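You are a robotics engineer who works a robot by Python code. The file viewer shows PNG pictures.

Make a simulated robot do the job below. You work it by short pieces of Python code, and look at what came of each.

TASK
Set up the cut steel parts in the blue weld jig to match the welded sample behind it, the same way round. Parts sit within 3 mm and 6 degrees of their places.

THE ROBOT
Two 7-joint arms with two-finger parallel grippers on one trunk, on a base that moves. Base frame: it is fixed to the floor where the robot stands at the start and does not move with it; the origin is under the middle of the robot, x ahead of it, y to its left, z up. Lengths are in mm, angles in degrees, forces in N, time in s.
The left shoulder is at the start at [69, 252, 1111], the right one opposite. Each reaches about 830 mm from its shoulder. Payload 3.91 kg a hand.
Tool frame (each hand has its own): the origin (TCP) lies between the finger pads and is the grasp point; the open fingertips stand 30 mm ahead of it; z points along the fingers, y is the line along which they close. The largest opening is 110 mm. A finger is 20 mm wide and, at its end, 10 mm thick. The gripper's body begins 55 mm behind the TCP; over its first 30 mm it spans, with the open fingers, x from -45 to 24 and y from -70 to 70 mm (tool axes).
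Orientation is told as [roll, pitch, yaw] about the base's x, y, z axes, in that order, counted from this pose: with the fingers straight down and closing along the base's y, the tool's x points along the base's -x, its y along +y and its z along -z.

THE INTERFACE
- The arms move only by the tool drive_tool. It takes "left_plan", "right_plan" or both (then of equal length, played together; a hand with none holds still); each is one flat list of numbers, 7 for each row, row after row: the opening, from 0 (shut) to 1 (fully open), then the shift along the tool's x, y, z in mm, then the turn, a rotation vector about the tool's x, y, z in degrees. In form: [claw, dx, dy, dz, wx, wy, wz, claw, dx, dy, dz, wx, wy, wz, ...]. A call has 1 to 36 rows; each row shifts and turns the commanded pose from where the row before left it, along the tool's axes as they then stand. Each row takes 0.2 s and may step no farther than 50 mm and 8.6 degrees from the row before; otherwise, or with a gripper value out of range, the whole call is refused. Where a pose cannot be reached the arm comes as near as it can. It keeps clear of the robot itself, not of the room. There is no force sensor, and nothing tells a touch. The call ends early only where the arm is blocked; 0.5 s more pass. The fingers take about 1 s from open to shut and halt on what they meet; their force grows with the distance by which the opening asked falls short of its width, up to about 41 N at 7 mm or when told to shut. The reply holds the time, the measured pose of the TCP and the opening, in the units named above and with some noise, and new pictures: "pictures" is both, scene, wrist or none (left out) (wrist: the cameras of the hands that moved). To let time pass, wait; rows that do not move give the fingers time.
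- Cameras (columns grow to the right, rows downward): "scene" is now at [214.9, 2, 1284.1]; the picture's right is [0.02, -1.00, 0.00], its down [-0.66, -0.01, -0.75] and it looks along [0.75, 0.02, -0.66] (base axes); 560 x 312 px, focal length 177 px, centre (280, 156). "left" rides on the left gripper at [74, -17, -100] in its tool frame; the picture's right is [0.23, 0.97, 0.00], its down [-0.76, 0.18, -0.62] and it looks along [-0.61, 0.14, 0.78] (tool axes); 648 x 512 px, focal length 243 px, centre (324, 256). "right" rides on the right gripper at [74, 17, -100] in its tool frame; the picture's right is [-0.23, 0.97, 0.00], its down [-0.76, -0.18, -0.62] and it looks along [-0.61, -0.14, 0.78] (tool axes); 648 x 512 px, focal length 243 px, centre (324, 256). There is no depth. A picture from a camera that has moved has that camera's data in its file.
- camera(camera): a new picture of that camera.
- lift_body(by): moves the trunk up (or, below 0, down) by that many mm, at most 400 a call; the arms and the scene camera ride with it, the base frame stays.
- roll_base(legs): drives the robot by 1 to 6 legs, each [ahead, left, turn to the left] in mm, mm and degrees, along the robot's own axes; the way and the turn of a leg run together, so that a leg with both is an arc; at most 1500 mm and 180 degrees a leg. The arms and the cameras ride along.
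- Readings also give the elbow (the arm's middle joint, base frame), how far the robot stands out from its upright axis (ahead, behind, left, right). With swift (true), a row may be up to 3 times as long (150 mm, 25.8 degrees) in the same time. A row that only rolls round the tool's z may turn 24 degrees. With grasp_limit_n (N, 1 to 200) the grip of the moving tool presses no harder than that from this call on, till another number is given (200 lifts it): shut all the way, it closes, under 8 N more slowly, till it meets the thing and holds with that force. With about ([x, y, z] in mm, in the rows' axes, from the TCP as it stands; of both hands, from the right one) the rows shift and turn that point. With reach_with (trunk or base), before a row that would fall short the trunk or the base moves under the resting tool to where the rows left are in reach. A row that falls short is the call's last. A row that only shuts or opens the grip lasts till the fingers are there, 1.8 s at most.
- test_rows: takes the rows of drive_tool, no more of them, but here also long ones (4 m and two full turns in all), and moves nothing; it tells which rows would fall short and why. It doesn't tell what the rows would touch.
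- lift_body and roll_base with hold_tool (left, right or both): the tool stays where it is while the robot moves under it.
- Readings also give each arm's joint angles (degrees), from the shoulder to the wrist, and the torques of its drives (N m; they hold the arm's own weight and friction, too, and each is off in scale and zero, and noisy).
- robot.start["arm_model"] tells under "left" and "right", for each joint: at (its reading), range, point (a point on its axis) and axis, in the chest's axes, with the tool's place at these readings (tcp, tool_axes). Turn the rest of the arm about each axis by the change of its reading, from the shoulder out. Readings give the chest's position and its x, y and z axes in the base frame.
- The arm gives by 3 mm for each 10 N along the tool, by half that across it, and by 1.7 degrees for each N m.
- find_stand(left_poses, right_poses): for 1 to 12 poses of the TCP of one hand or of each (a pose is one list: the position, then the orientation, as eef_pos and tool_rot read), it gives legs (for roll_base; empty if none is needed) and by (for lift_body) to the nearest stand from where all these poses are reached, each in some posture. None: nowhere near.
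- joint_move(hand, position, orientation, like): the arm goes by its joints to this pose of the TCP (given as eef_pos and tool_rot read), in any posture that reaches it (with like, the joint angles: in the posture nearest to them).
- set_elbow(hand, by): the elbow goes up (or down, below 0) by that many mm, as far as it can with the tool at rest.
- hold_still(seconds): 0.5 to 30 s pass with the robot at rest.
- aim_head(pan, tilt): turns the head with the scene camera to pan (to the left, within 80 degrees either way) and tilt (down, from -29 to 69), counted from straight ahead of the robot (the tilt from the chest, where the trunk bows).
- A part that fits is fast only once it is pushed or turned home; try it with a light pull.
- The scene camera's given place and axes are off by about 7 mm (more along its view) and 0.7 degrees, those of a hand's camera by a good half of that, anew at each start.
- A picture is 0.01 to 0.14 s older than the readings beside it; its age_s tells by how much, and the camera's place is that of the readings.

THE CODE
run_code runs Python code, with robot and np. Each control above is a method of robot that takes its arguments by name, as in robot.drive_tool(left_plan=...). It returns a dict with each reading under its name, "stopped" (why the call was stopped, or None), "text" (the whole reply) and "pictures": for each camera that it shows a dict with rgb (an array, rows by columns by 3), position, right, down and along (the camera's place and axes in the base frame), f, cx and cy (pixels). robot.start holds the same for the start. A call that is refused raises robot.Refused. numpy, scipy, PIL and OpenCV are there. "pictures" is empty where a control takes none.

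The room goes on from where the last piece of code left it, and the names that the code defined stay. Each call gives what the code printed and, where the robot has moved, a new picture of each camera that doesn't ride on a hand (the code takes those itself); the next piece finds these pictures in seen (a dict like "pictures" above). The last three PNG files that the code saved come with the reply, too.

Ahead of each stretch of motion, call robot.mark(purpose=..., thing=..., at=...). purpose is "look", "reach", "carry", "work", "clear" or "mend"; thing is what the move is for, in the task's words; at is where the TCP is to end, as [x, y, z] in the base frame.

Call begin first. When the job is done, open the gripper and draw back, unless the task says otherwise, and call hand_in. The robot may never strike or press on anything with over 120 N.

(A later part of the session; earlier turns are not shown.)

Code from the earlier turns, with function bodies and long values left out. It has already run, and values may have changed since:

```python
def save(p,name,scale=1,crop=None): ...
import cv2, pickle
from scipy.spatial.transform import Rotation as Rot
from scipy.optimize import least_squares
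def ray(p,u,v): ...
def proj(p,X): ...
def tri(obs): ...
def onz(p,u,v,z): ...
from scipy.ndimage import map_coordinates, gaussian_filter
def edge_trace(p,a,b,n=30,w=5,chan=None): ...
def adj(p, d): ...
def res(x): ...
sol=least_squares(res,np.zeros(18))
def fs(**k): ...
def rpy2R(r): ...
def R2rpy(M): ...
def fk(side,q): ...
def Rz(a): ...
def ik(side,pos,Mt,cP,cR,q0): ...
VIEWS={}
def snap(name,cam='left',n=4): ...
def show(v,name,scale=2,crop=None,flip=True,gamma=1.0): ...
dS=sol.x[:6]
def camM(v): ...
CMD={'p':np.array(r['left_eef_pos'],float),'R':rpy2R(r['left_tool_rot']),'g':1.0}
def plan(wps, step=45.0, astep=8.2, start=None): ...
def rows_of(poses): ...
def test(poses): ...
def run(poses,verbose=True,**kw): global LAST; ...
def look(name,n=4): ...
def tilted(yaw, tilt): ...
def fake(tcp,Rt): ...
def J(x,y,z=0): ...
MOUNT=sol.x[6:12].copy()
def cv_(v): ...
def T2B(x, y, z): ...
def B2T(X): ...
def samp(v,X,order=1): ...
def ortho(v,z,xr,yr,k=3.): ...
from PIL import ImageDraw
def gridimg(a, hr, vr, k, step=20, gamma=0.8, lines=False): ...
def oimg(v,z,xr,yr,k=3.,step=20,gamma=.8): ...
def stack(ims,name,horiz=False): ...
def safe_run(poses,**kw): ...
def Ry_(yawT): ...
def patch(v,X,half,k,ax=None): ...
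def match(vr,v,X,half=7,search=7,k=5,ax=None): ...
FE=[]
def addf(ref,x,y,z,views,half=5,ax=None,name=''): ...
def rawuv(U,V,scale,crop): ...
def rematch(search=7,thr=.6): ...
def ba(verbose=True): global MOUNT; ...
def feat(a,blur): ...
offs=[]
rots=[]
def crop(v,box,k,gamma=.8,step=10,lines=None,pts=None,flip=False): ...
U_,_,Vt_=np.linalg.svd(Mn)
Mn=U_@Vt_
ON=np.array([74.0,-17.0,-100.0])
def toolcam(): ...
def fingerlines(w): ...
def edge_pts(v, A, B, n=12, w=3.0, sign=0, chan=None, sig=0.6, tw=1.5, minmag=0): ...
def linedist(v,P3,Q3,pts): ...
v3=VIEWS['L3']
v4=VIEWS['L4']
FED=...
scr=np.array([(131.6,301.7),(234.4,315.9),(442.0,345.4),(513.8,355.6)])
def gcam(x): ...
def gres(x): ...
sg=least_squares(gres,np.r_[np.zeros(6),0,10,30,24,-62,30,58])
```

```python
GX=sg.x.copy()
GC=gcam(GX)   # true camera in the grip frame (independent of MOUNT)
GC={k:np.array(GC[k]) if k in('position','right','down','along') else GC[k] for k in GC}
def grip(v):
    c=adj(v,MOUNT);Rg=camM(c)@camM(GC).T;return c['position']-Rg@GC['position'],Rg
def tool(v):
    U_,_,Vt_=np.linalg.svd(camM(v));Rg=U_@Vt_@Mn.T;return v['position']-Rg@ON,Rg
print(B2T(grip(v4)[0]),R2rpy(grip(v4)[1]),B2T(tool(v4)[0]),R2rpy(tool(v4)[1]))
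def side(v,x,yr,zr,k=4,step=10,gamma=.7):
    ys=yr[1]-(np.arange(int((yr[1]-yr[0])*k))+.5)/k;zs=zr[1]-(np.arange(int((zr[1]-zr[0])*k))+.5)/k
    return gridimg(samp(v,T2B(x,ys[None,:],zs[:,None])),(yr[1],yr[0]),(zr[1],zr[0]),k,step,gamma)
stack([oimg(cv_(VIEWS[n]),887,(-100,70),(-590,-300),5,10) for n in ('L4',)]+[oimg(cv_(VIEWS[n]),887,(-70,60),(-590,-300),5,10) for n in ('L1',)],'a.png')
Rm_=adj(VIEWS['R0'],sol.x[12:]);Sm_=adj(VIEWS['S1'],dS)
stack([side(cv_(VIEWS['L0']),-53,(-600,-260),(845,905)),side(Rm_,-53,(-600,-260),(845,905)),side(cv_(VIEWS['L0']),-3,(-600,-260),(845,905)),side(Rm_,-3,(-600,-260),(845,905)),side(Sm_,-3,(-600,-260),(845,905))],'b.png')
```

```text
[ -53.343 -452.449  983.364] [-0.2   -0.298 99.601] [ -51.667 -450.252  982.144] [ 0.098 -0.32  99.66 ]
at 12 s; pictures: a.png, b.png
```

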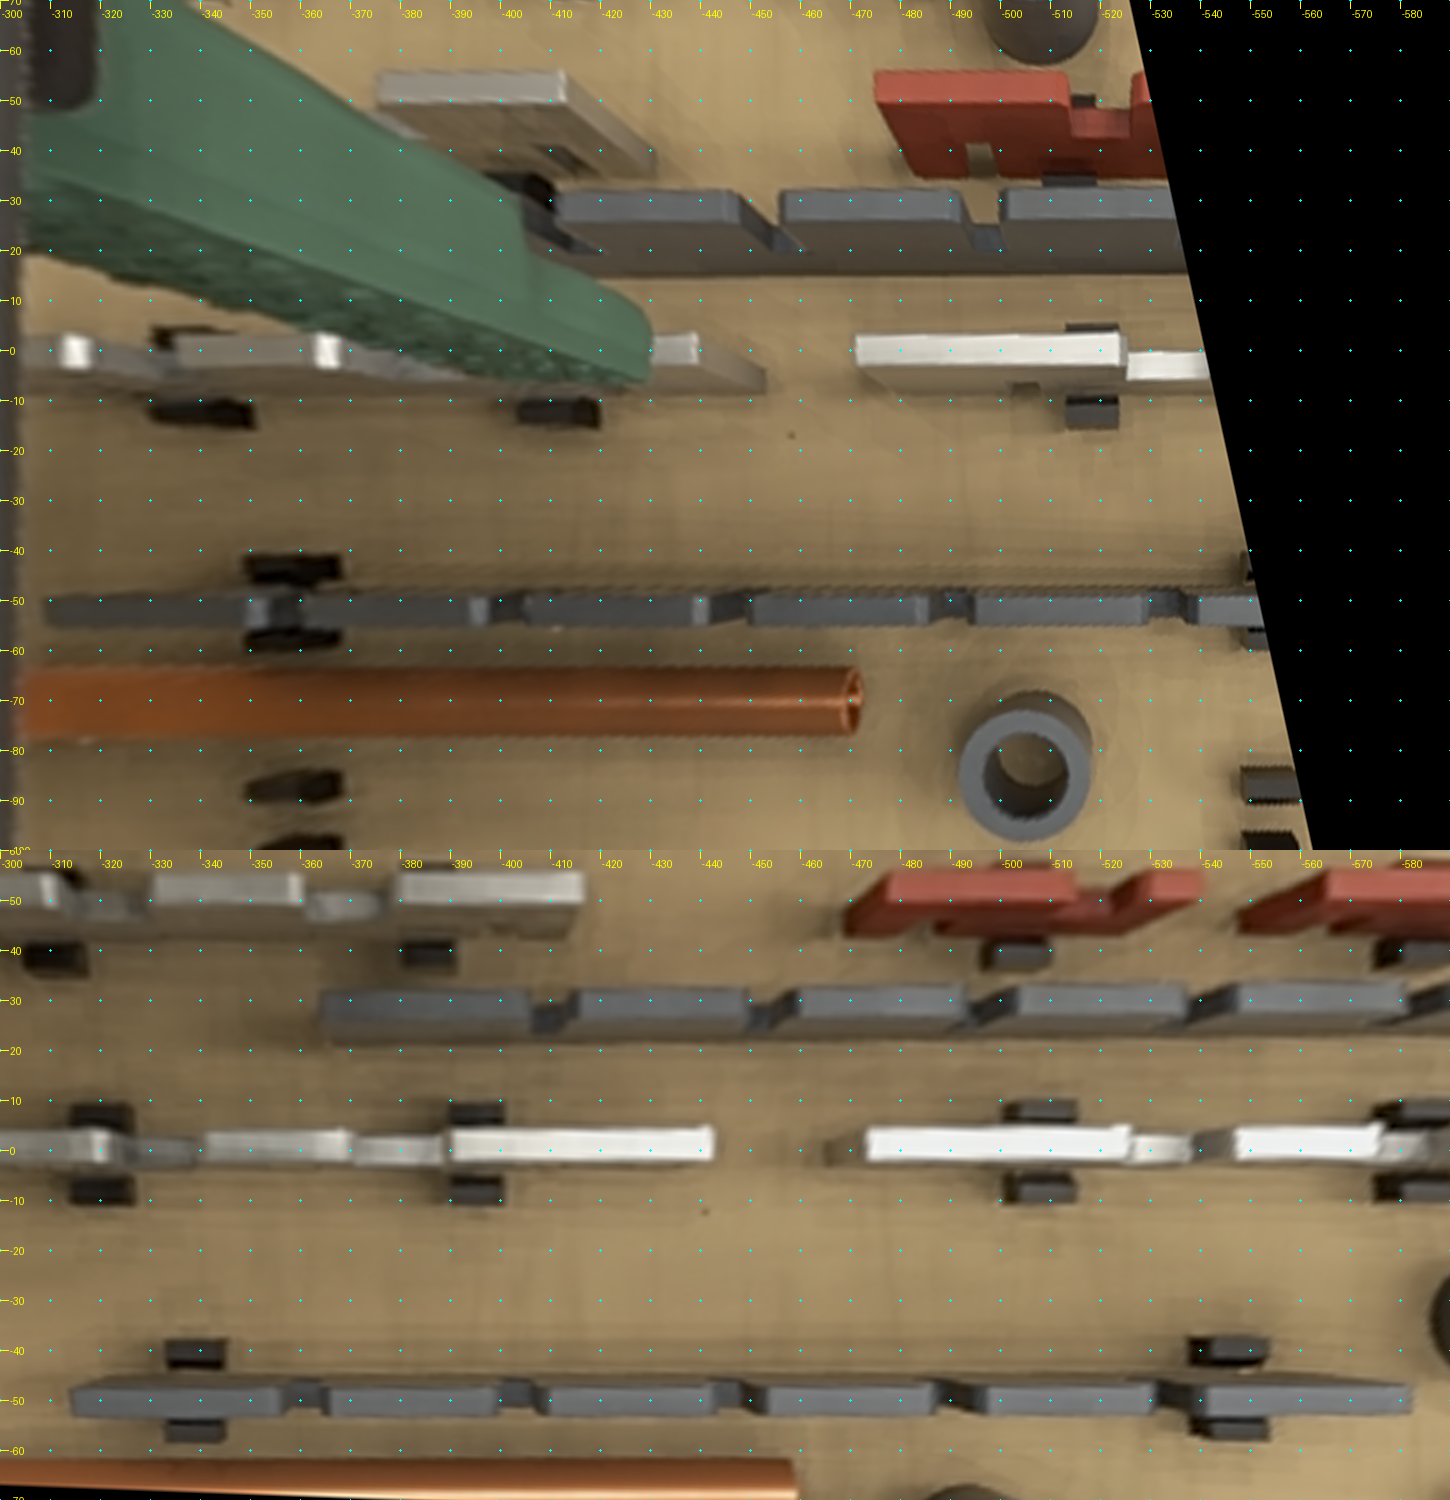

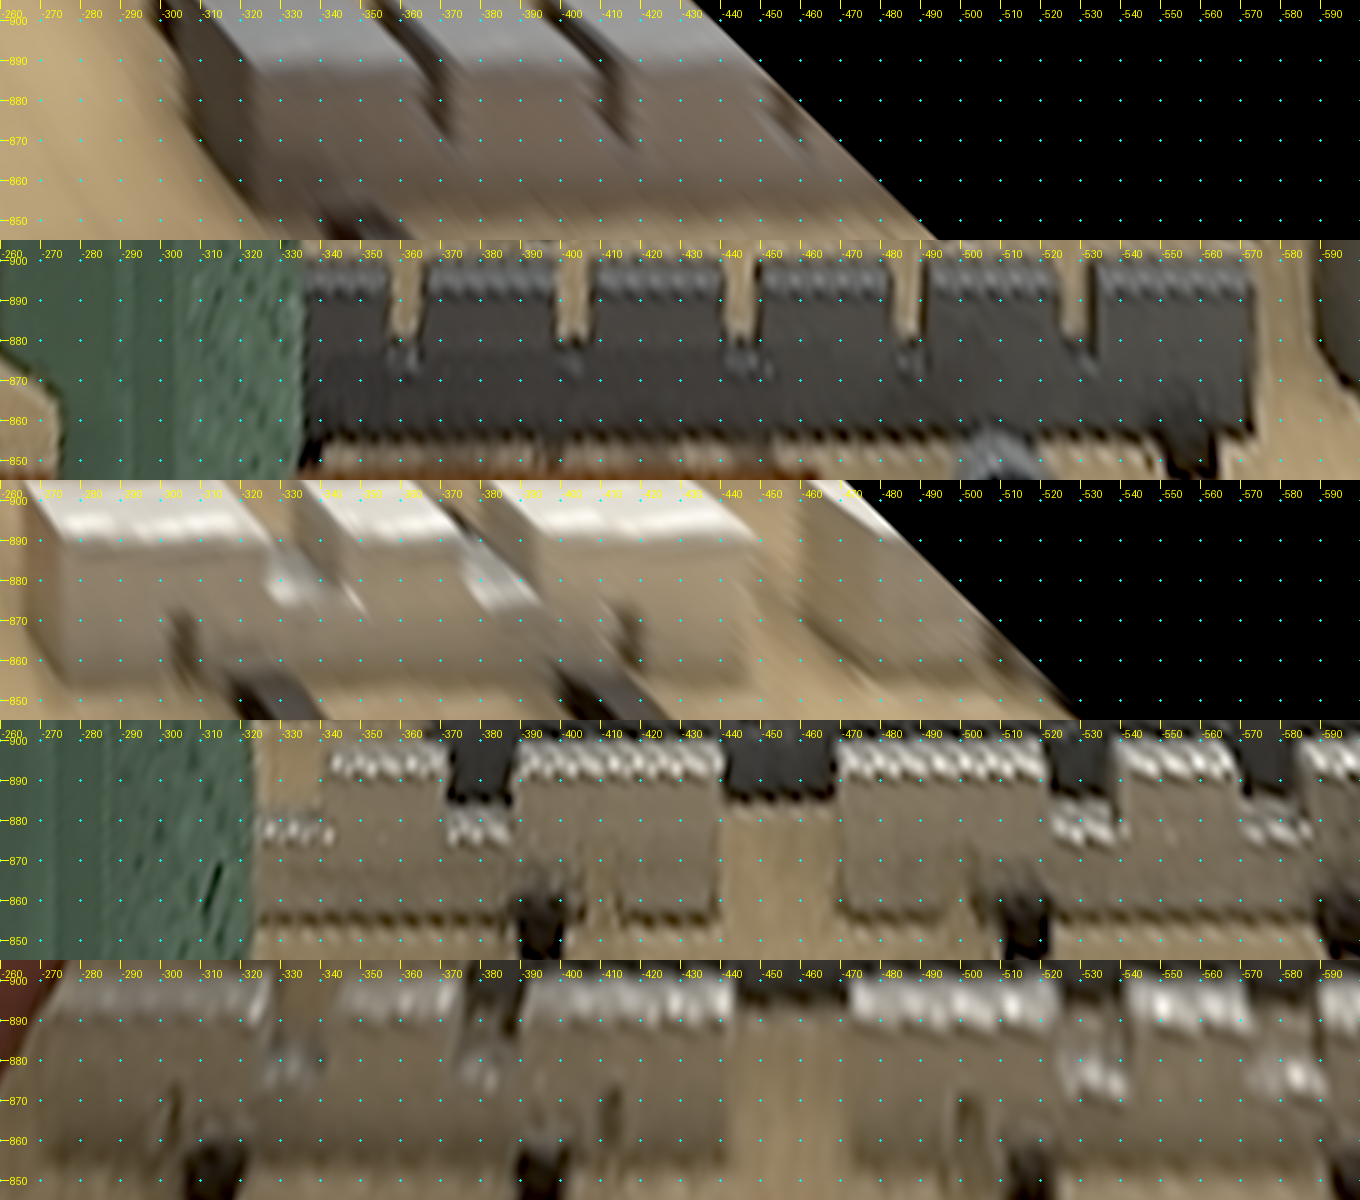

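```python
def fitseg(segfun,x0,iters=(2.5,1.5,1.2),prior=None,fixed=(),verbose=True):
    # segfun(x)-> list of (view,P,Q,opts)
    x=np.array(x0,float);free=[i for i in range(len(x)) if i not in fixed]
    for w in iters:
        segs=segfun(x);E=[]
        for v,Pp,Q,o in segs:
            a,b=proj(v,np.array([Pp,Q]));ln=np.linalg.norm(b-a)
            tr=min(o.get('trim',1.5),ln*.35);t=(b-a)/ln;a2,b2=a+t*tr,b-t*tr
            if min(a2[0],b2[0],a2[1],b2[1])<3 or max(a2[0],b2[0])>645: E.append(np.zeros((0,2)));continue
            E.append(edge_pts(v,a2,b2,n=int(np.clip(ln/4,2,10)),w=w,sign=o.get('sign',0),chan=o.get('chan'),tw=min(1.5,tr*.6),minmag=o.get('minmag',1.5)))
        def f(xf):
            y=x.copy();y[free]=xf
            r=np.concatenate([linedist(v,Pp,Q,e)/o.get('sd',.3) for (v,Pp,Q,o),e in zip(segfun(y),E)])
            return r if prior is None else np.r_[r,prior(y)]
        s=least_squares(f,x[free],loss='soft_l1');x[free]=s.x
    if verbose:
        sd=np.zeros(len(x));sd[free]=np.sqrt(np.diag(np.linalg.pinv(s.jac.T@s.jac)))
        print('x',np.round(x,2),'\nsd',np.round(sd,2),'rms',np.round(np.sqrt(np.mean(s.fun**2)),2),'n',len(s.fun))
    global LASTE;LASTE=(segfun(x),E)
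    return x
def segres():
    return [np.round(np.mean(linedist(v,Pp,Q,e)),2) if len(e) else None for (v,Pp,Q,o),e in zip(*LASTE)]
def PF(x,y,yaw): # part frame on the table: a along table y, b along table x
    c,s=np.cos(np.radians(yaw)),np.sin(np.radians(yaw))
    return lambda b,a,z: T2B(x+c*b-s*a,y+s*b+c*a,z)
def railsegs(F,zt,pitch,gap,Lr,t,v,teeth,long=True,sides=(-1,1)):
    ends=[-Lr/2]+[c*pitch+d for c in (-2,-1,0,1,2) for d in (-gap/2,gap/2)]+[Lr/2];S=[]
    for i in teeth:
        a0,a1=ends[2*i],ends[2*i+1]
        for s in sides: S.append((v,F(s*t/2,a0+2,zt),F(s*t/2,a1-2,zt),{}))
        for a in (a0,a1): S.append((v,F(-t/2,a,zt),F(t/2,a,zt),{}))
    return S
c1,c4=cv_(VIEWS['L1']),cv_(VIEWS['L4'])
def sf(x):
    F=PF(x[0],x[1],x[2]);G=PF(x[8],x[9],x[10])
    return railsegs(F,*x[3:8],c1,range(6))+railsegs(F,*x[3:8],c4,range(1,6))+railsegs(G,*x[3:8],c1,range(6))+railsegs(G,*x[3:8],c4,(3,4))
xr=fitseg(sf,[-51,-447.5,0,892,43,9.5,264,6,29,-497,0.3]);print(segres())
def ov(v,segs): return [proj(v,np.array([Pp,Q])) for vv,Pp,Q,o in segs if vv is v]
stack([crop(c4,(190,0,390,300),4,lines=ov(c4,sf(xr)),step=50),crop(c1,(120,10,410,140),3,lines=ov(c1,sf(xr)),step=50)],'a.png',True)
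```

```text
x [ -50.43 -447.93    0.16  888.21   43.63   11.04  268.11    5.93   29.51 -497.99    0.71] 
sd [0.04 0.07 0.02 0.28 0.06 0.17 0.41 0.05 0.09 0.12 0.04] rms 1.5 n 281
[np.float64(-0.05), np.float64(-0.28), np.float64(0.03), np.float64(0.18), np.float64(-0.04), np.float64(-0.14), np.float64(0.11), np.float64(0.1), np.float64(-0.11), np.float64(-0.3), np.float64(-0.31), np.float64(-0.03), np.float64(-0.02), np.float64(-0.26), np.float64(0.48), np.float64(-0.01), np.float64(0.05), np.float64(-0.3), np.float64(0.86), np.float64(0.06), np.float64(0.21), np.float64(-0.17), np.float64(0.78), np.float64(0.25), None, np.float64(0.48), np.float64(-0.29), None, None, np.float64(0.41), np.float64(-0.04), None, None, np.float64(0.51), np.float64(-0.04), np.float64(-1.6), np.float64(-0.82), np.float64(0.5), np.float64(-0.25), None, None, np.float64(-0.25), np.float64(-0.46), None, np.float64(-0.09), np.float64(0.46), np.float64(0.28), np.float64(0.21), np.float64(0.13), np.float64(-0.55), np.float64(0.07), np.float64(0.02), np.float64(0.27), np.float64(-0.43), np.float64(-0.0), np.float64(-0.12), np.float64(0.36), np.float64(0.18), np.float64(-0.08), np.float64(-0.21), np.float64(0.63), np.float64(0.93), np.float64(-0.1), np.float64(-0.34), np.float64(0.68), np.float64(0.28), np.float64(0.27), np.float64(0.26), np.float64(-0.84), np.float64(-0.15), np.float64(0.15), None, np.float64(-0.48), np.float64(-0.04), np.float64(-0.17), None]
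at 12 s; pictures: a.png
```

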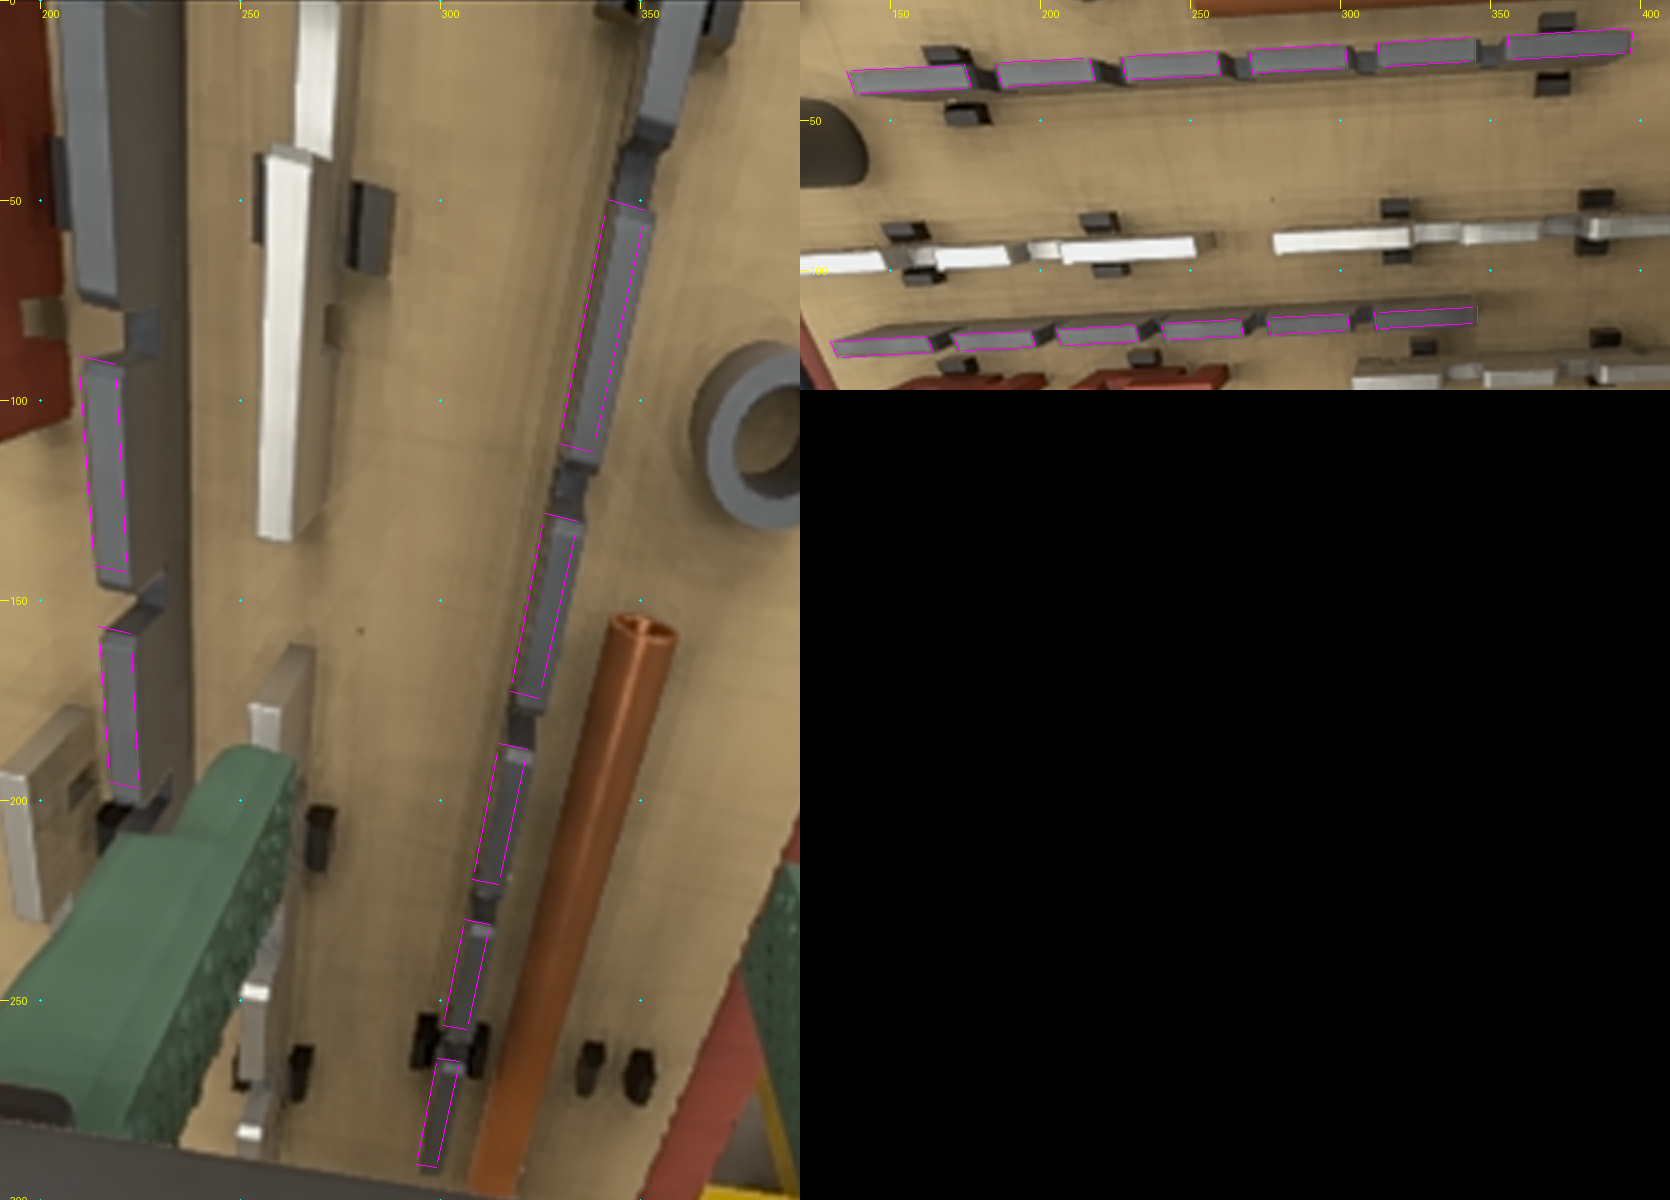

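```python
def shifted(v,d):
    q=dict(v);Rr=Rot.from_rotvec(np.radians(d[3:6])).as_matrix();q['position']=v['position']+d[:3]
    for k in ('right','down','along'): q[k]=Rr@v[k]
    return q
DV={}
def cam_(n,m=None,dv=None):
    m=MOUNT if m is None else m;dv=DV if dv is None else dv
    v=VIEWS[n]
    if n in dv: v=shifted(v,dv[n])
    return adj(v,m)
MF=np.r_[Mn.T@(GC['position']-ON),np.degrees(Rot.from_matrix(Mn.T@camM(GC)).as_rotvec())];print('finger-based mount',MF)
def ba2(sig,prior_sd,verbose=True,commit=False):
    global MOUNT,DV
    names=list(sig)
    def res(x,store=False):
        dv={n:x[7+6*i:13+6*i] for i,n in enumerate(names)}
        used=set(n for f in FE for n in f['obs'])
        C={n:cam_(n,x[:6],dv) for n in used};r=[]
        for f in FE:
            if len(f['obs'])<2: continue
            X,_=tri([(C[n],*uv) for n,uv in f['obs'].items()])
            e=np.concatenate([proj(C[n],X)-uv for n,uv in f['obs'].items()]);r+=list(e/0.15)
            if f['grp']=='jig': r.append((X[2]-x[6])/0.3)
            if store: f['X']=X;f['e']=e
        return np.r_[r,(x[:6]-MF)/prior_sd,np.concatenate([dv[n]/sig[n] for n in names]) if names else []]
    s=least_squares(res,np.r_[MOUNT,867,np.zeros(6*len(names))],loss='soft_l1')
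    print('cost',round(s.cost,1),'mount',s.x[:7],'sd',np.sqrt(np.diag(np.linalg.inv(s.jac.T@s.jac)))[:7])
    for i,n in enumerate(names): print('  ',n,s.x[7+6*i:13+6*i])
    if commit:
        res(s.x,True);MOUNT=s.x[:6].copy();DV={n:s.x[7+6*i:13+6*i].copy() for i,n in enumerate(names)}
wide=np.array([5,5,5,.5,.5,.5]);tight=np.array([.5,.7,.7,.2,.2,.2])
ba2({},wide);ba2({},tight)
ba2({'L0':np.array([3,3,.3,.02,.02,.3])},wide);ba2({'L0':np.array([3,3,.3,.02,.02,.3])},tight)
ba2({n:np.array([1,1,1,.1,.1,.1]) for n in ('L0','L1','L2','L3','L4')},tight)
```

```text
finger-based mount [ 0.578  1.791  5.515 -0.051 -0.132 -0.161]
cost 19.7 mount [  3.274   1.535   3.295   0.046  -0.401  -0.302 866.541] sd [0.224 0.892 0.668 0.088 0.035 0.042 0.768]
cost 26.8 mount [  3.123   1.32    3.64    0.05   -0.373  -0.276 866.261] sd [0.23  0.639 0.572 0.071 0.034 0.044 0.649]
cost 17.3 mount [  3.607   1.094   3.062  -0.047  -0.417  -0.286 867.699] sd [0.961 1.517 1.389 0.125 0.073 0.084 2.06 ]
   L0 [ 0.413 -1.105  0.18   0.003 -0.007  0.031]
cost 22.8 mount [  1.522   0.71    4.485   0.039  -0.284  -0.141 866.25 ] sd [0.797 1.003 0.955 0.1   0.053 0.065 1.637]
   L0 [ 0.989  0.967  0.249  0.003 -0.006  0.033]
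cost 10.1 mount [  0.896   1.668   5.406   0.075  -0.019  -0.126 868.135] sd [0.563 0.656 0.643 0.119 0.126 0.121 2.447]
   L0 [ 0.221  0.17   0.126 -0.008 -0.038  0.024]
   L1 [ 0.017  0.417 -2.136  0.063  0.037 -0.005]
   L2 [-0.286  0.194 -0.193  0.003  0.02  -0.012]
   L3 [ 0.21   0.037  0.242  0.042  0.003 -0.032]
   L4 [-0.166 -1.242  1.084 -0.064 -0.033  0.041]
at 12 s; pictures: none, as the robot has not moved
```

```python
a=VIEWS['R1'];b=snap('R2','right');sc=snap('S2','scene')
print(a['position'],b['position'],np.degrees(Rot.from_matrix(camM(b)@camM(a).T).as_rotvec()),LAST['right_eef_pos'],LAST['right_joint angles'],LAST['chest position'])
print(VIEWS['S1']['position'],sc['position'],np.degrees(Rot.from_matrix(camM(sc)@camM(VIEWS['S1']).T).as_rotvec()))
ga,gb=[cv2.cvtColor(np.clip(x['rgb'],0,255).astype(np.uint8),cv2.COLOR_RGB2GRAY) for x in (a,b)]
mask=np.zeros_like(ga);mask[:270]=255
p0=cv2.goodFeaturesToTrack(ga,60,.05,14,mask=mask);p1,st,_=cv2.calcOpticalFlowPyrLK(ga,gb,p0,None,winSize=(13,13))
rows=[]
for q0,q1 in zip(p0[:,0],p1[:,0]):
    X=onz(a,q0[0]+.5,q0[1]+.5,870);rows.append(np.r_[q0,X[:2],q1-q0,proj(b,X)-.5-q0])
rows=np.array(rows);print(np.round(rows[(rows[:,2]>500)][:25],2))
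show(b,'a.png',1.5,(0,0,648,330))
```

```text
[ 433.7 -525.6 1257.7] [ 434.4 -526.  1256.9] [-0.062  0.054  0.046] [507.4, -548.5, 1155.6] [15.7, 138.6, 42.0, 119.1, -39.6, 82.6, -129.9] [215.7, -288.4, 1121.2]
[ 378.8 -300.  1284.1] [ 379.  -300.5 1284.2] [ 0.01   0.008 -0.007]
[[  181.     266.     661.59  -917.57     0.26     0.01    -0.09    -0.11]
 [  267.     268.     723.34  -747.02     0.31    -0.05     0.07     0.02]
 [  212.     253.     651.89  -834.78     0.17    -0.12    -0.02    -0.09]
 [  282.     262.     717.94  -709.72     0.33    -0.01     0.11     0.03]
 [  367.     222.     678.21  -521.21     0.45    -0.12     0.39     0.05]
 [  347.     233.     690.16  -562.34     0.26    -0.02     0.31     0.05]
 [  351.     265.     770.82  -574.72     0.44    -0.14     0.26     0.14]
 [  493.     179.     662.41  -309.04     0.6     -0.21     0.87     0.07]
 [  448.     137.     573.23  -378.49     0.61    -0.19     0.82    -0.14]
 [  204.     205.     555.5   -785.76     0.23     0.12     0.02    -0.22]
 [  425.     187.     641.96  -415.46     0.29    -0.05     0.63     0.01]
 [  554.     219.     778.13  -195.47     0.69    -0.02     0.97     0.3 ]
 [  596.     138.     642.49  -171.1      0.83    -0.21     1.37     0.04]
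 [  479.     187.     669.97  -329.83     0.37    -0.08     0.8      0.09]
 [  595.     230.     829.1   -115.96     0.55    -0.01     1.08     0.39]
 [  569.      87.     559.12  -226.85     0.73    -0.14     1.42    -0.22]
 [  452.     201.     682.67  -372.57     0.24     0.02     0.68     0.1 ]
 [  470.     212.     715.17  -341.9      0.32    -0.01     0.71     0.16]
 [  196.     269.     678.69  -892.68     0.07    -0.13    -0.07    -0.08]
 [  108.     261.     602.78 -1052.92     0.13     0.03    -0.2     -0.23]
 [  325.     262.     745.87  -624.33     0.37    -0.25     0.21     0.1 ]
 [  505.     250.     828.29  -271.04     0.25     0.18     0.72     0.32]
 [  224.     168.     510.26  -716.71     0.2     -0.02     0.11    -0.31]
 [  479.     100.     537.88  -338.34     0.45    -0.19     1.02    -0.26]
 [  483.     134.     584.88  -329.88     0.48    -0.37     0.95    -0.11]]
at 12 s; pictures: a.png
```

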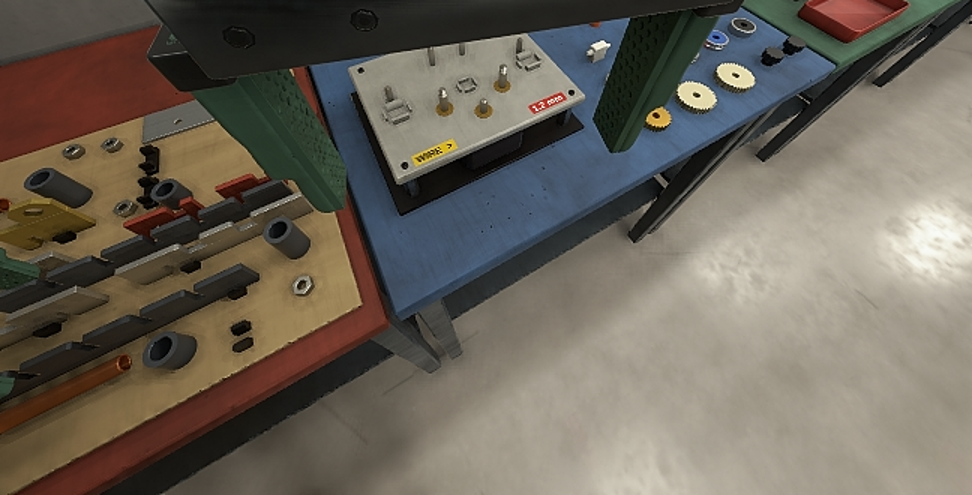

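```python
print(VIEWS['L1']['cams'][:,:3],VIEWS['R1']['cams'][:,:3])
ba2({n:np.array([1,1,1,.1,.1,.1]) for n in ('L0','L1','L2','L3','L4')},np.array([.3,.3,.3,.1,.1,.1]),commit=True)
rematch_old=rematch
def rematch(search=3,thr=.6):
    for f in FE:
        vr=cam_(f['ref']);o,d=ray(vr,*f['uv']);X=o+d*((f['X']-o)@d);f['obs']={f['ref']:f['uv']};f['sc']=[]
        for n in f['views']:
            uv,sc=match(vr,cam_(n),X,f['half'],search,ax=f['ax']);f['sc'].append(round(sc,2))
            if uv is not None and sc>thr: f['obs'][n]=uv
for f in FE[20:]: print(f['name'],f['sc'],np.round(B2T(f['X']),1))
def segres(): return [round(float(np.mean(linedist(v,Pp,Q,e))),2) if len(e) else None for (v,Pp,Q,o),e in zip(*LASTE)]
c1=cam_('L1');c4=cam_('L4')
def sf(x):
    F=PF(x[0],x[1],x[2]);G=PF(x[8],x[9],x[10])
    return railsegs(F,*x[3:8],c1,range(6))+railsegs(G,*x[3:8],c1,range(6))
x1=fitseg(sf,[-50.5,-447.5,0,893,42.6,10,262,6,28,-497,0.5],fixed=(3,))
stack([oimg(c4,893,(-65,40),(-560,-305),6,10),oimg(c1,893,(-65,40),(-560,-305),6,10)],'a.png')
```

```text
[[ 589.1 -144.6 1226.7]
 [ 589.1 -144.6 1226.7]
 [ 589.1 -144.6 1226.7]
 [ 589.1 -144.6 1226.7]] [[ 433.7 -525.6 1257.7]
 [ 433.7 -525.6 1257.7]
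 [ 433.7 -525.6 1257.7]
 [ 433.7 -525.6 1257.7]]
cost 10.9 mount [  0.713   1.751   5.469   0.02   -0.064  -0.135 868.803] sd [0.327 0.297 0.298 0.093 0.097 0.086 2.24 ]
   L0 [ 0.216  0.375  0.079  0.013 -0.033  0.029]
   L1 [-0.045  0.628 -1.984  0.085  0.044 -0.006]
   L2 [-0.278  0.051 -0.267 -0.008  0.016 -0.007]
   L3 [ 0.149 -0.11   0.298  0.019  0.007 -0.033]
   L4 [-0.045 -1.455  1.269 -0.066 -0.04   0.038]
L0 96 -163 [0] [  96. -163.  870.]
L1 -11 -443 [0.68] [  -8.1 -439.2  860.1]
L1 101 -454 [0.82, 0] [ 102.2 -449.9  858.4]
L1 95 -515 [0, 0] [  85.4 -503.7  887.4]
L1 172 -401 [0.93] [ 150.1 -396.4  900.5]
L1 200 117 [0.95, 0.92] [192.7  99.7 867.8]
L0 200 150 [0.92] [191.3 146.6 867.9]
L0 215 -247 [0.95] [ 221.  -244.8  854.7]
slabel [0.95] [260.6 -75.1 913.5]
slabel [0.9] [278.2 -74.4 920.2]
slabel [0.97] [259.   83.1 914.3]
slabel [0.67] [276.8  83.9 921.5]
x [ -48.79 -445.9     0.27  893.     42.45   10.46  260.56    6.72   29.96 -494.28    0.64] 
sd [0.05 0.1  0.03 0.   0.06 0.18 0.4  0.09 0.1  0.13 0.06] rms 1.54 n 145
at 12 s; pictures: a.png
```

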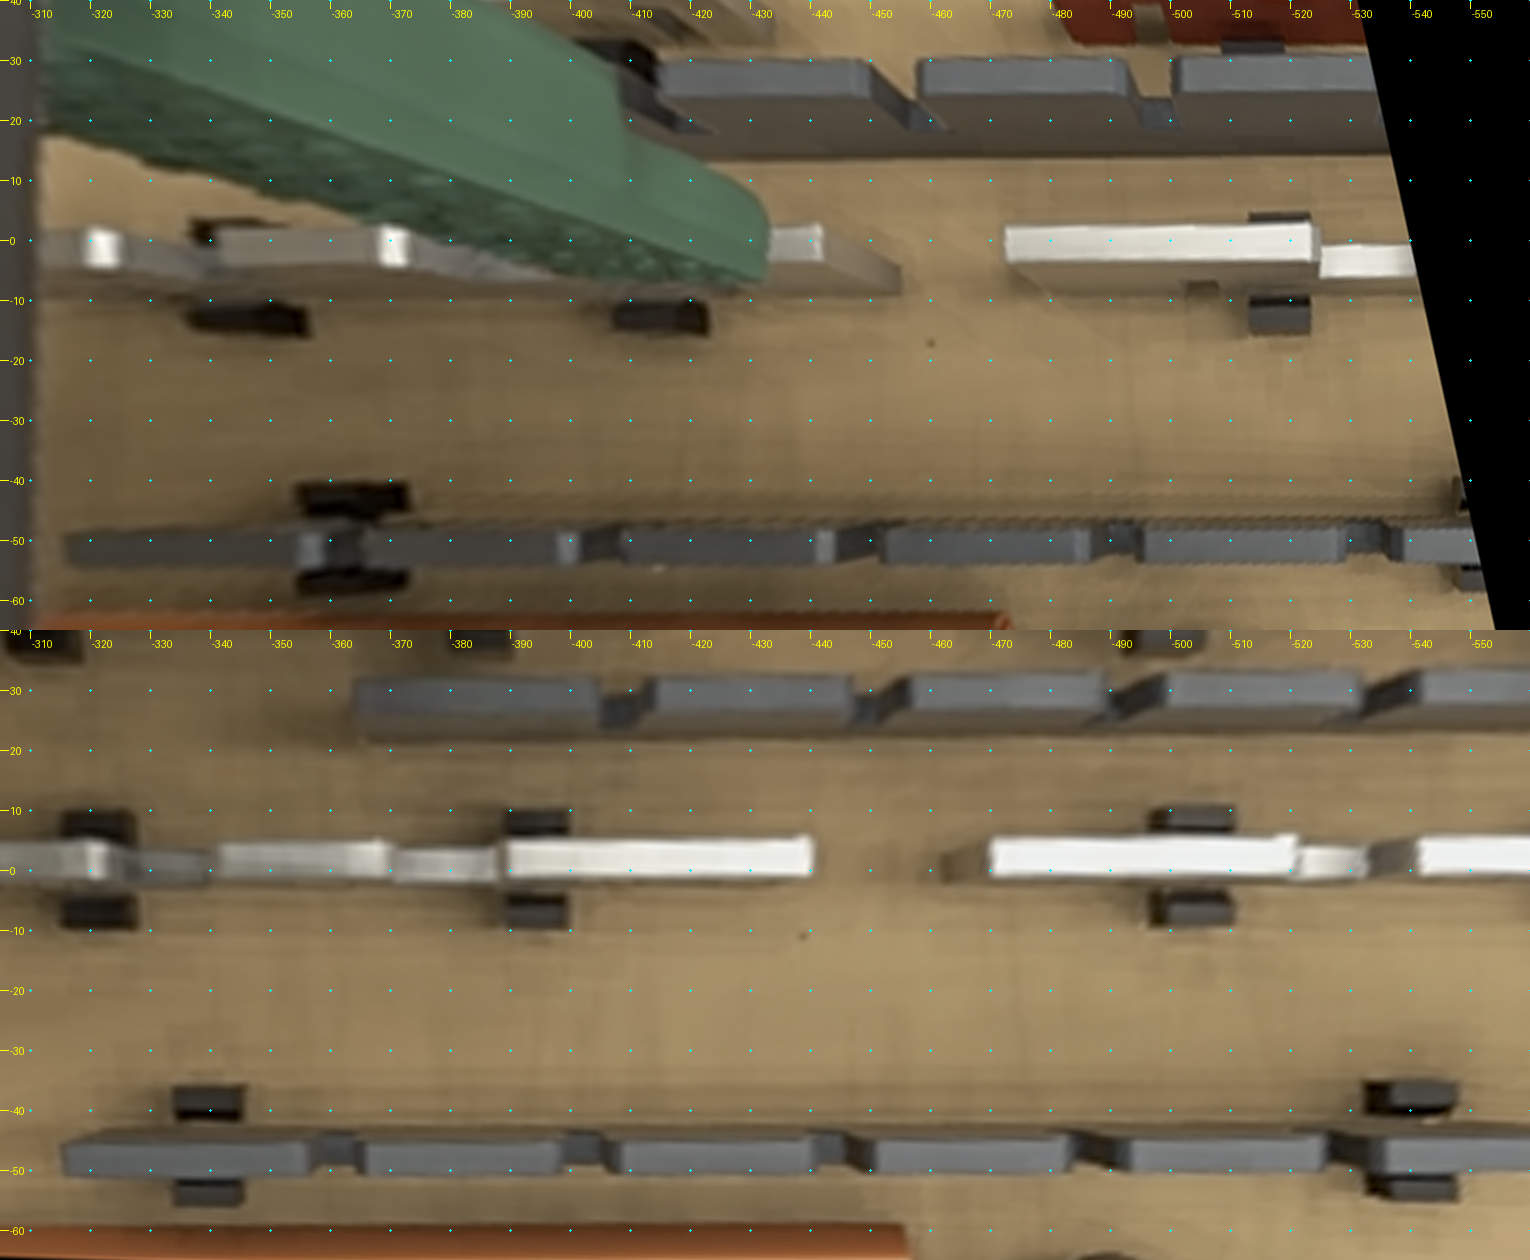

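```python
DV={}
MOUNT=MF.copy()
c4=cam_('L4')
def sf(x): return railsegs(PF(x[0],x[1],x[2]),*x[3:8],c4,range(1,6))
x4=fitseg(sf,[-51,-446.5,0,893,43,11,263,6],fixed=(3,6));print(segres())
def sync(v):
    CMD['p'],CMD['R']=tool(v)
sync(VIEWS['L4'])
safe_run(plan([(T2B(x4[0],x4[1],935),Ry_(90),20)]));v=look('L5',8)
print(B2T(tool(v)[0]),R2rpy(tool(v)[1]),v['Rt'].T@(v['position']-v['tcp']))
show(v,'a.png',4,(150,0,500,310),gamma=.8)
```

```text
x [ -50.74 -446.79    0.09  893.     42.52    8.97  263.      5.74] 
sd [0.04 0.09 0.04 0.   0.06 0.16 0.   0.07] rms 1.07 n 91
[0.06, -0.09, -0.08, 0.28, 0.09, -0.14, -0.08, -0.06, 0.01, 0.45, 0.17, -0.3, -0.28, 0.15, 0.12, -1.1, -0.25, 0.49, 0.12, -0.6]
t 12.5 pos [ 575.4 -207.3  935.3] err [ 0.15  -0.695  0.3  ] roterr [-0.144 -0.331 -0.399] w 19.7 stopped None
   q [138.1, 32.9, -108.2, 122.7, -80.6, 75.0, 11.0] tq [15.31, -0.4, 7.97, -1.94, -0.07, 0.16, 0.07] elbow [549.1, 89.6, 1197.7]
[ -50.661 -446.325  936.212] [ -0.182   0.338 100.068] [  72.571  -17.344 -101.058]
at 13 s; pictures: scene, a.png
```

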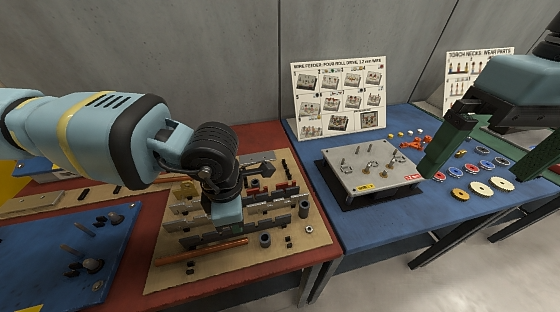

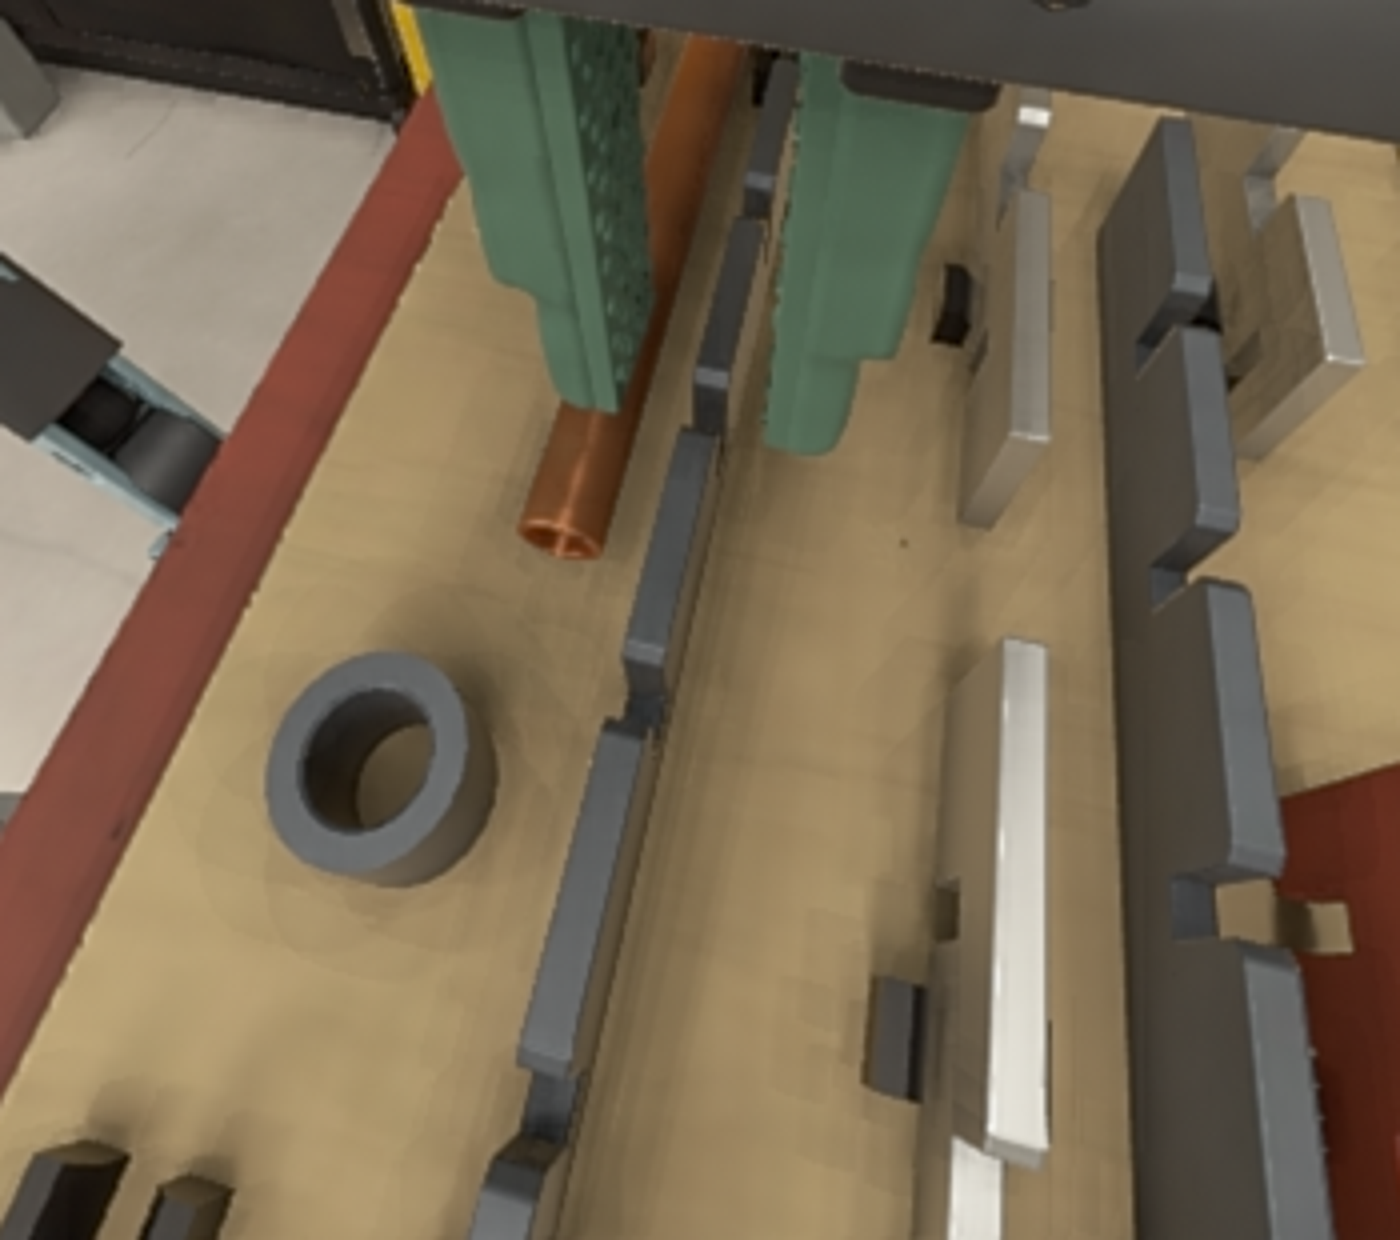

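```python
def camx(n,m,intr=None):
    c=adj(VIEWS[n],m)
    if intr is not None: c['f']=242.8+intr[0];c['cx']=324+intr[1];c['cy']=256+intr[2]
    return c
def feres(C,zj,skip=()):
    r=[]
    for f in FE:
        if len(f['obs'])<2 or f['name'] in skip: continue
        X,_=tri([(C[n],*uv) for n,uv in f['obs'].items()])
        r+=list(np.concatenate([proj(C[n],X)-uv for n,uv in f['obs'].items()])/0.12)
        if f['grp']=='jig': r.append((X[2]-zj)/0.3)
    return np.array(r)
MH=np.array([3.3,1.5,3.3,.04,-.4,-.3])
cs={n:camx(n,MH) for n in ('L1','L4','L5')}
stack([oimg(cs[n],892,(-65,60),(-550,-360),4,10) for n in cs],'a.png')
```

```text
at 13 s; pictures: a.png
```

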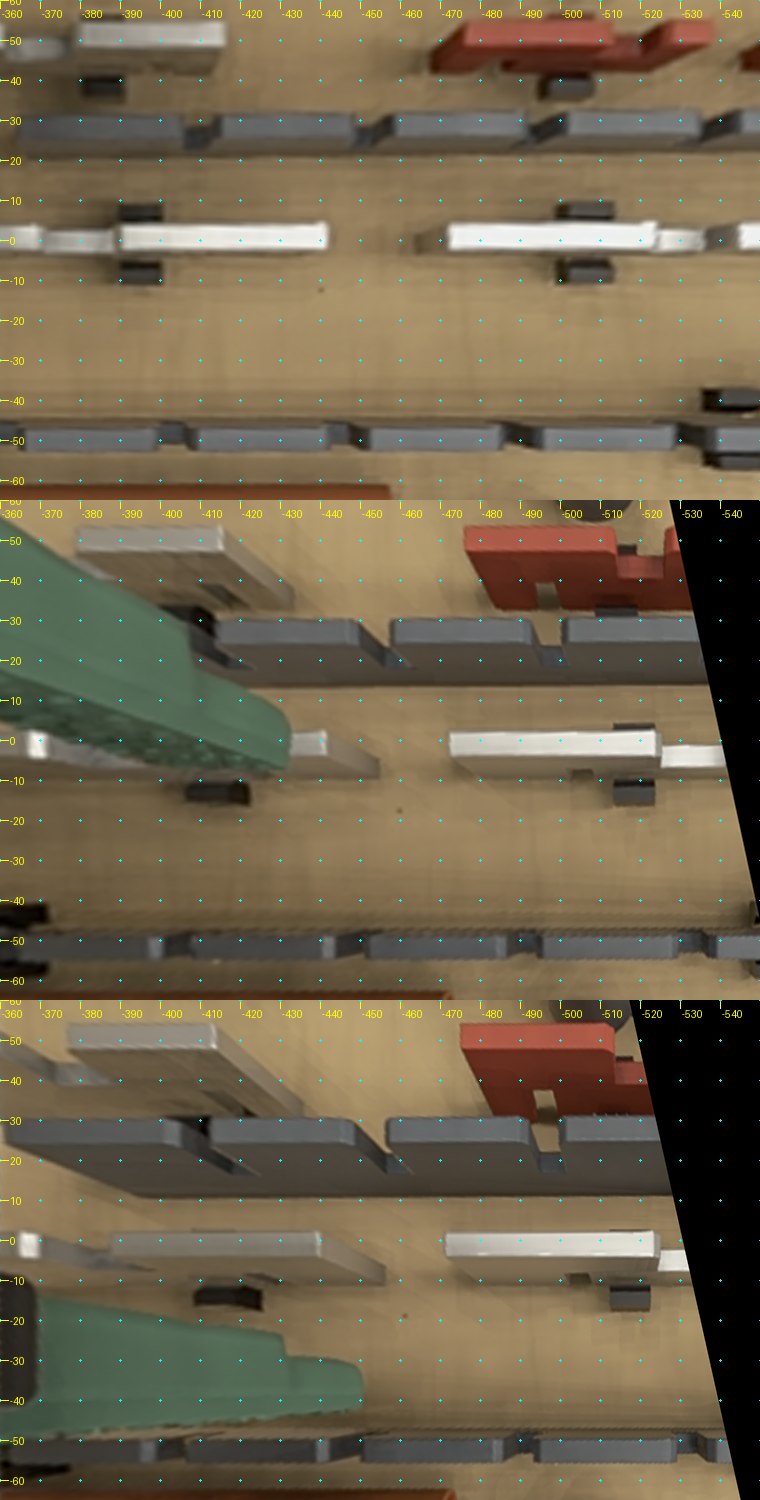

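```python
c5=cam_('L5')
def sf(x): return railsegs(PF(x[0],x[1],x[2]),*x[3:8],c5,range(1,5))
x5=fitseg(sf,[-51.3,-446,0,895,42.5,9,263,6],fixed=(4,6));print(segres())
def fingerlines(w,dl=0.3):
    out=[]
    for s in (-1,1):
        y=s*(w/2+dl)
        out.append([(9.8,y,-20),(9.8,y,30),(-9.8,y,30),(-9.8,y,-20)]);out.append([(9.8,y,30),(9.8,y+s*10,30)])
    return [proj(GC,np.array(l,float)) for l in out]
crop(c5,(270,130,380,300),7,lines=fingerlines(19.7)+ov(c5,sf(x5))).save('a.png')
g,Rg=grip(VIEWS['L5']);F=PF(*x5[:3])
print('rail top centre in grip frame',Rg.T@(F(0,0,x5[3])-g),'dir',Rg.T@(F(0,100,x5[3])-F(0,0,x5[3])))
```

```text
x [ -51.07 -445.39   -0.04  893.72   42.5     7.36  263.      5.79] 
sd [0.04 0.08 0.04 0.17 0.   0.13 0.   0.06] rms 1.06 n 87
[0.1, -0.22, 0.09, -0.06, 0.01, 0.25, -0.18, 0.3, -0.08, 0.27, 0.03, -0.1, -0.17, 0.03, 0.06, 0.02]
rail top centre in grip frame [-1.186  0.551 42.484] dir [-99.997   0.509  -0.591]
at 13 s; pictures: a.png
```

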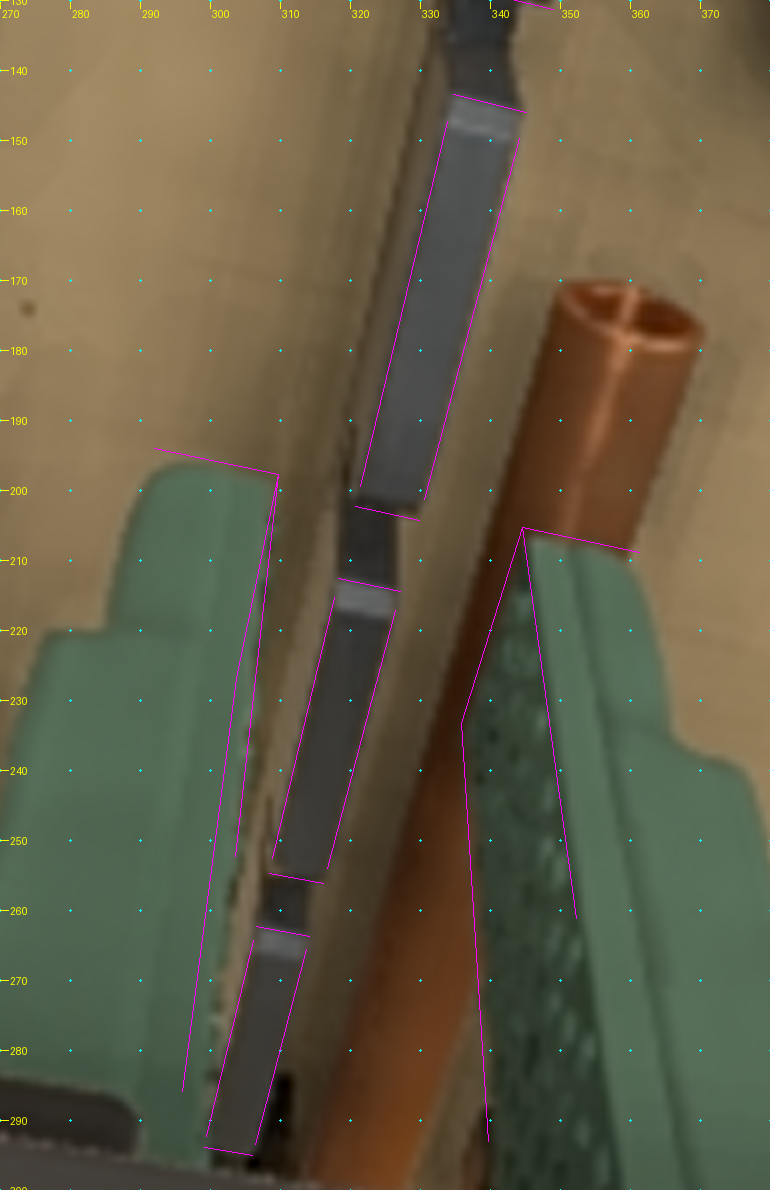

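```python
stack([side(c5,24.3,(-525,-355),(852,900),9,5),side(c5,47.5,(-525,-355),(852,900),9,5),side(c4,97,(-450,-280),(852,925),9,5)],'a.png')
```

```text
at 13 s; pictures: a.png
```

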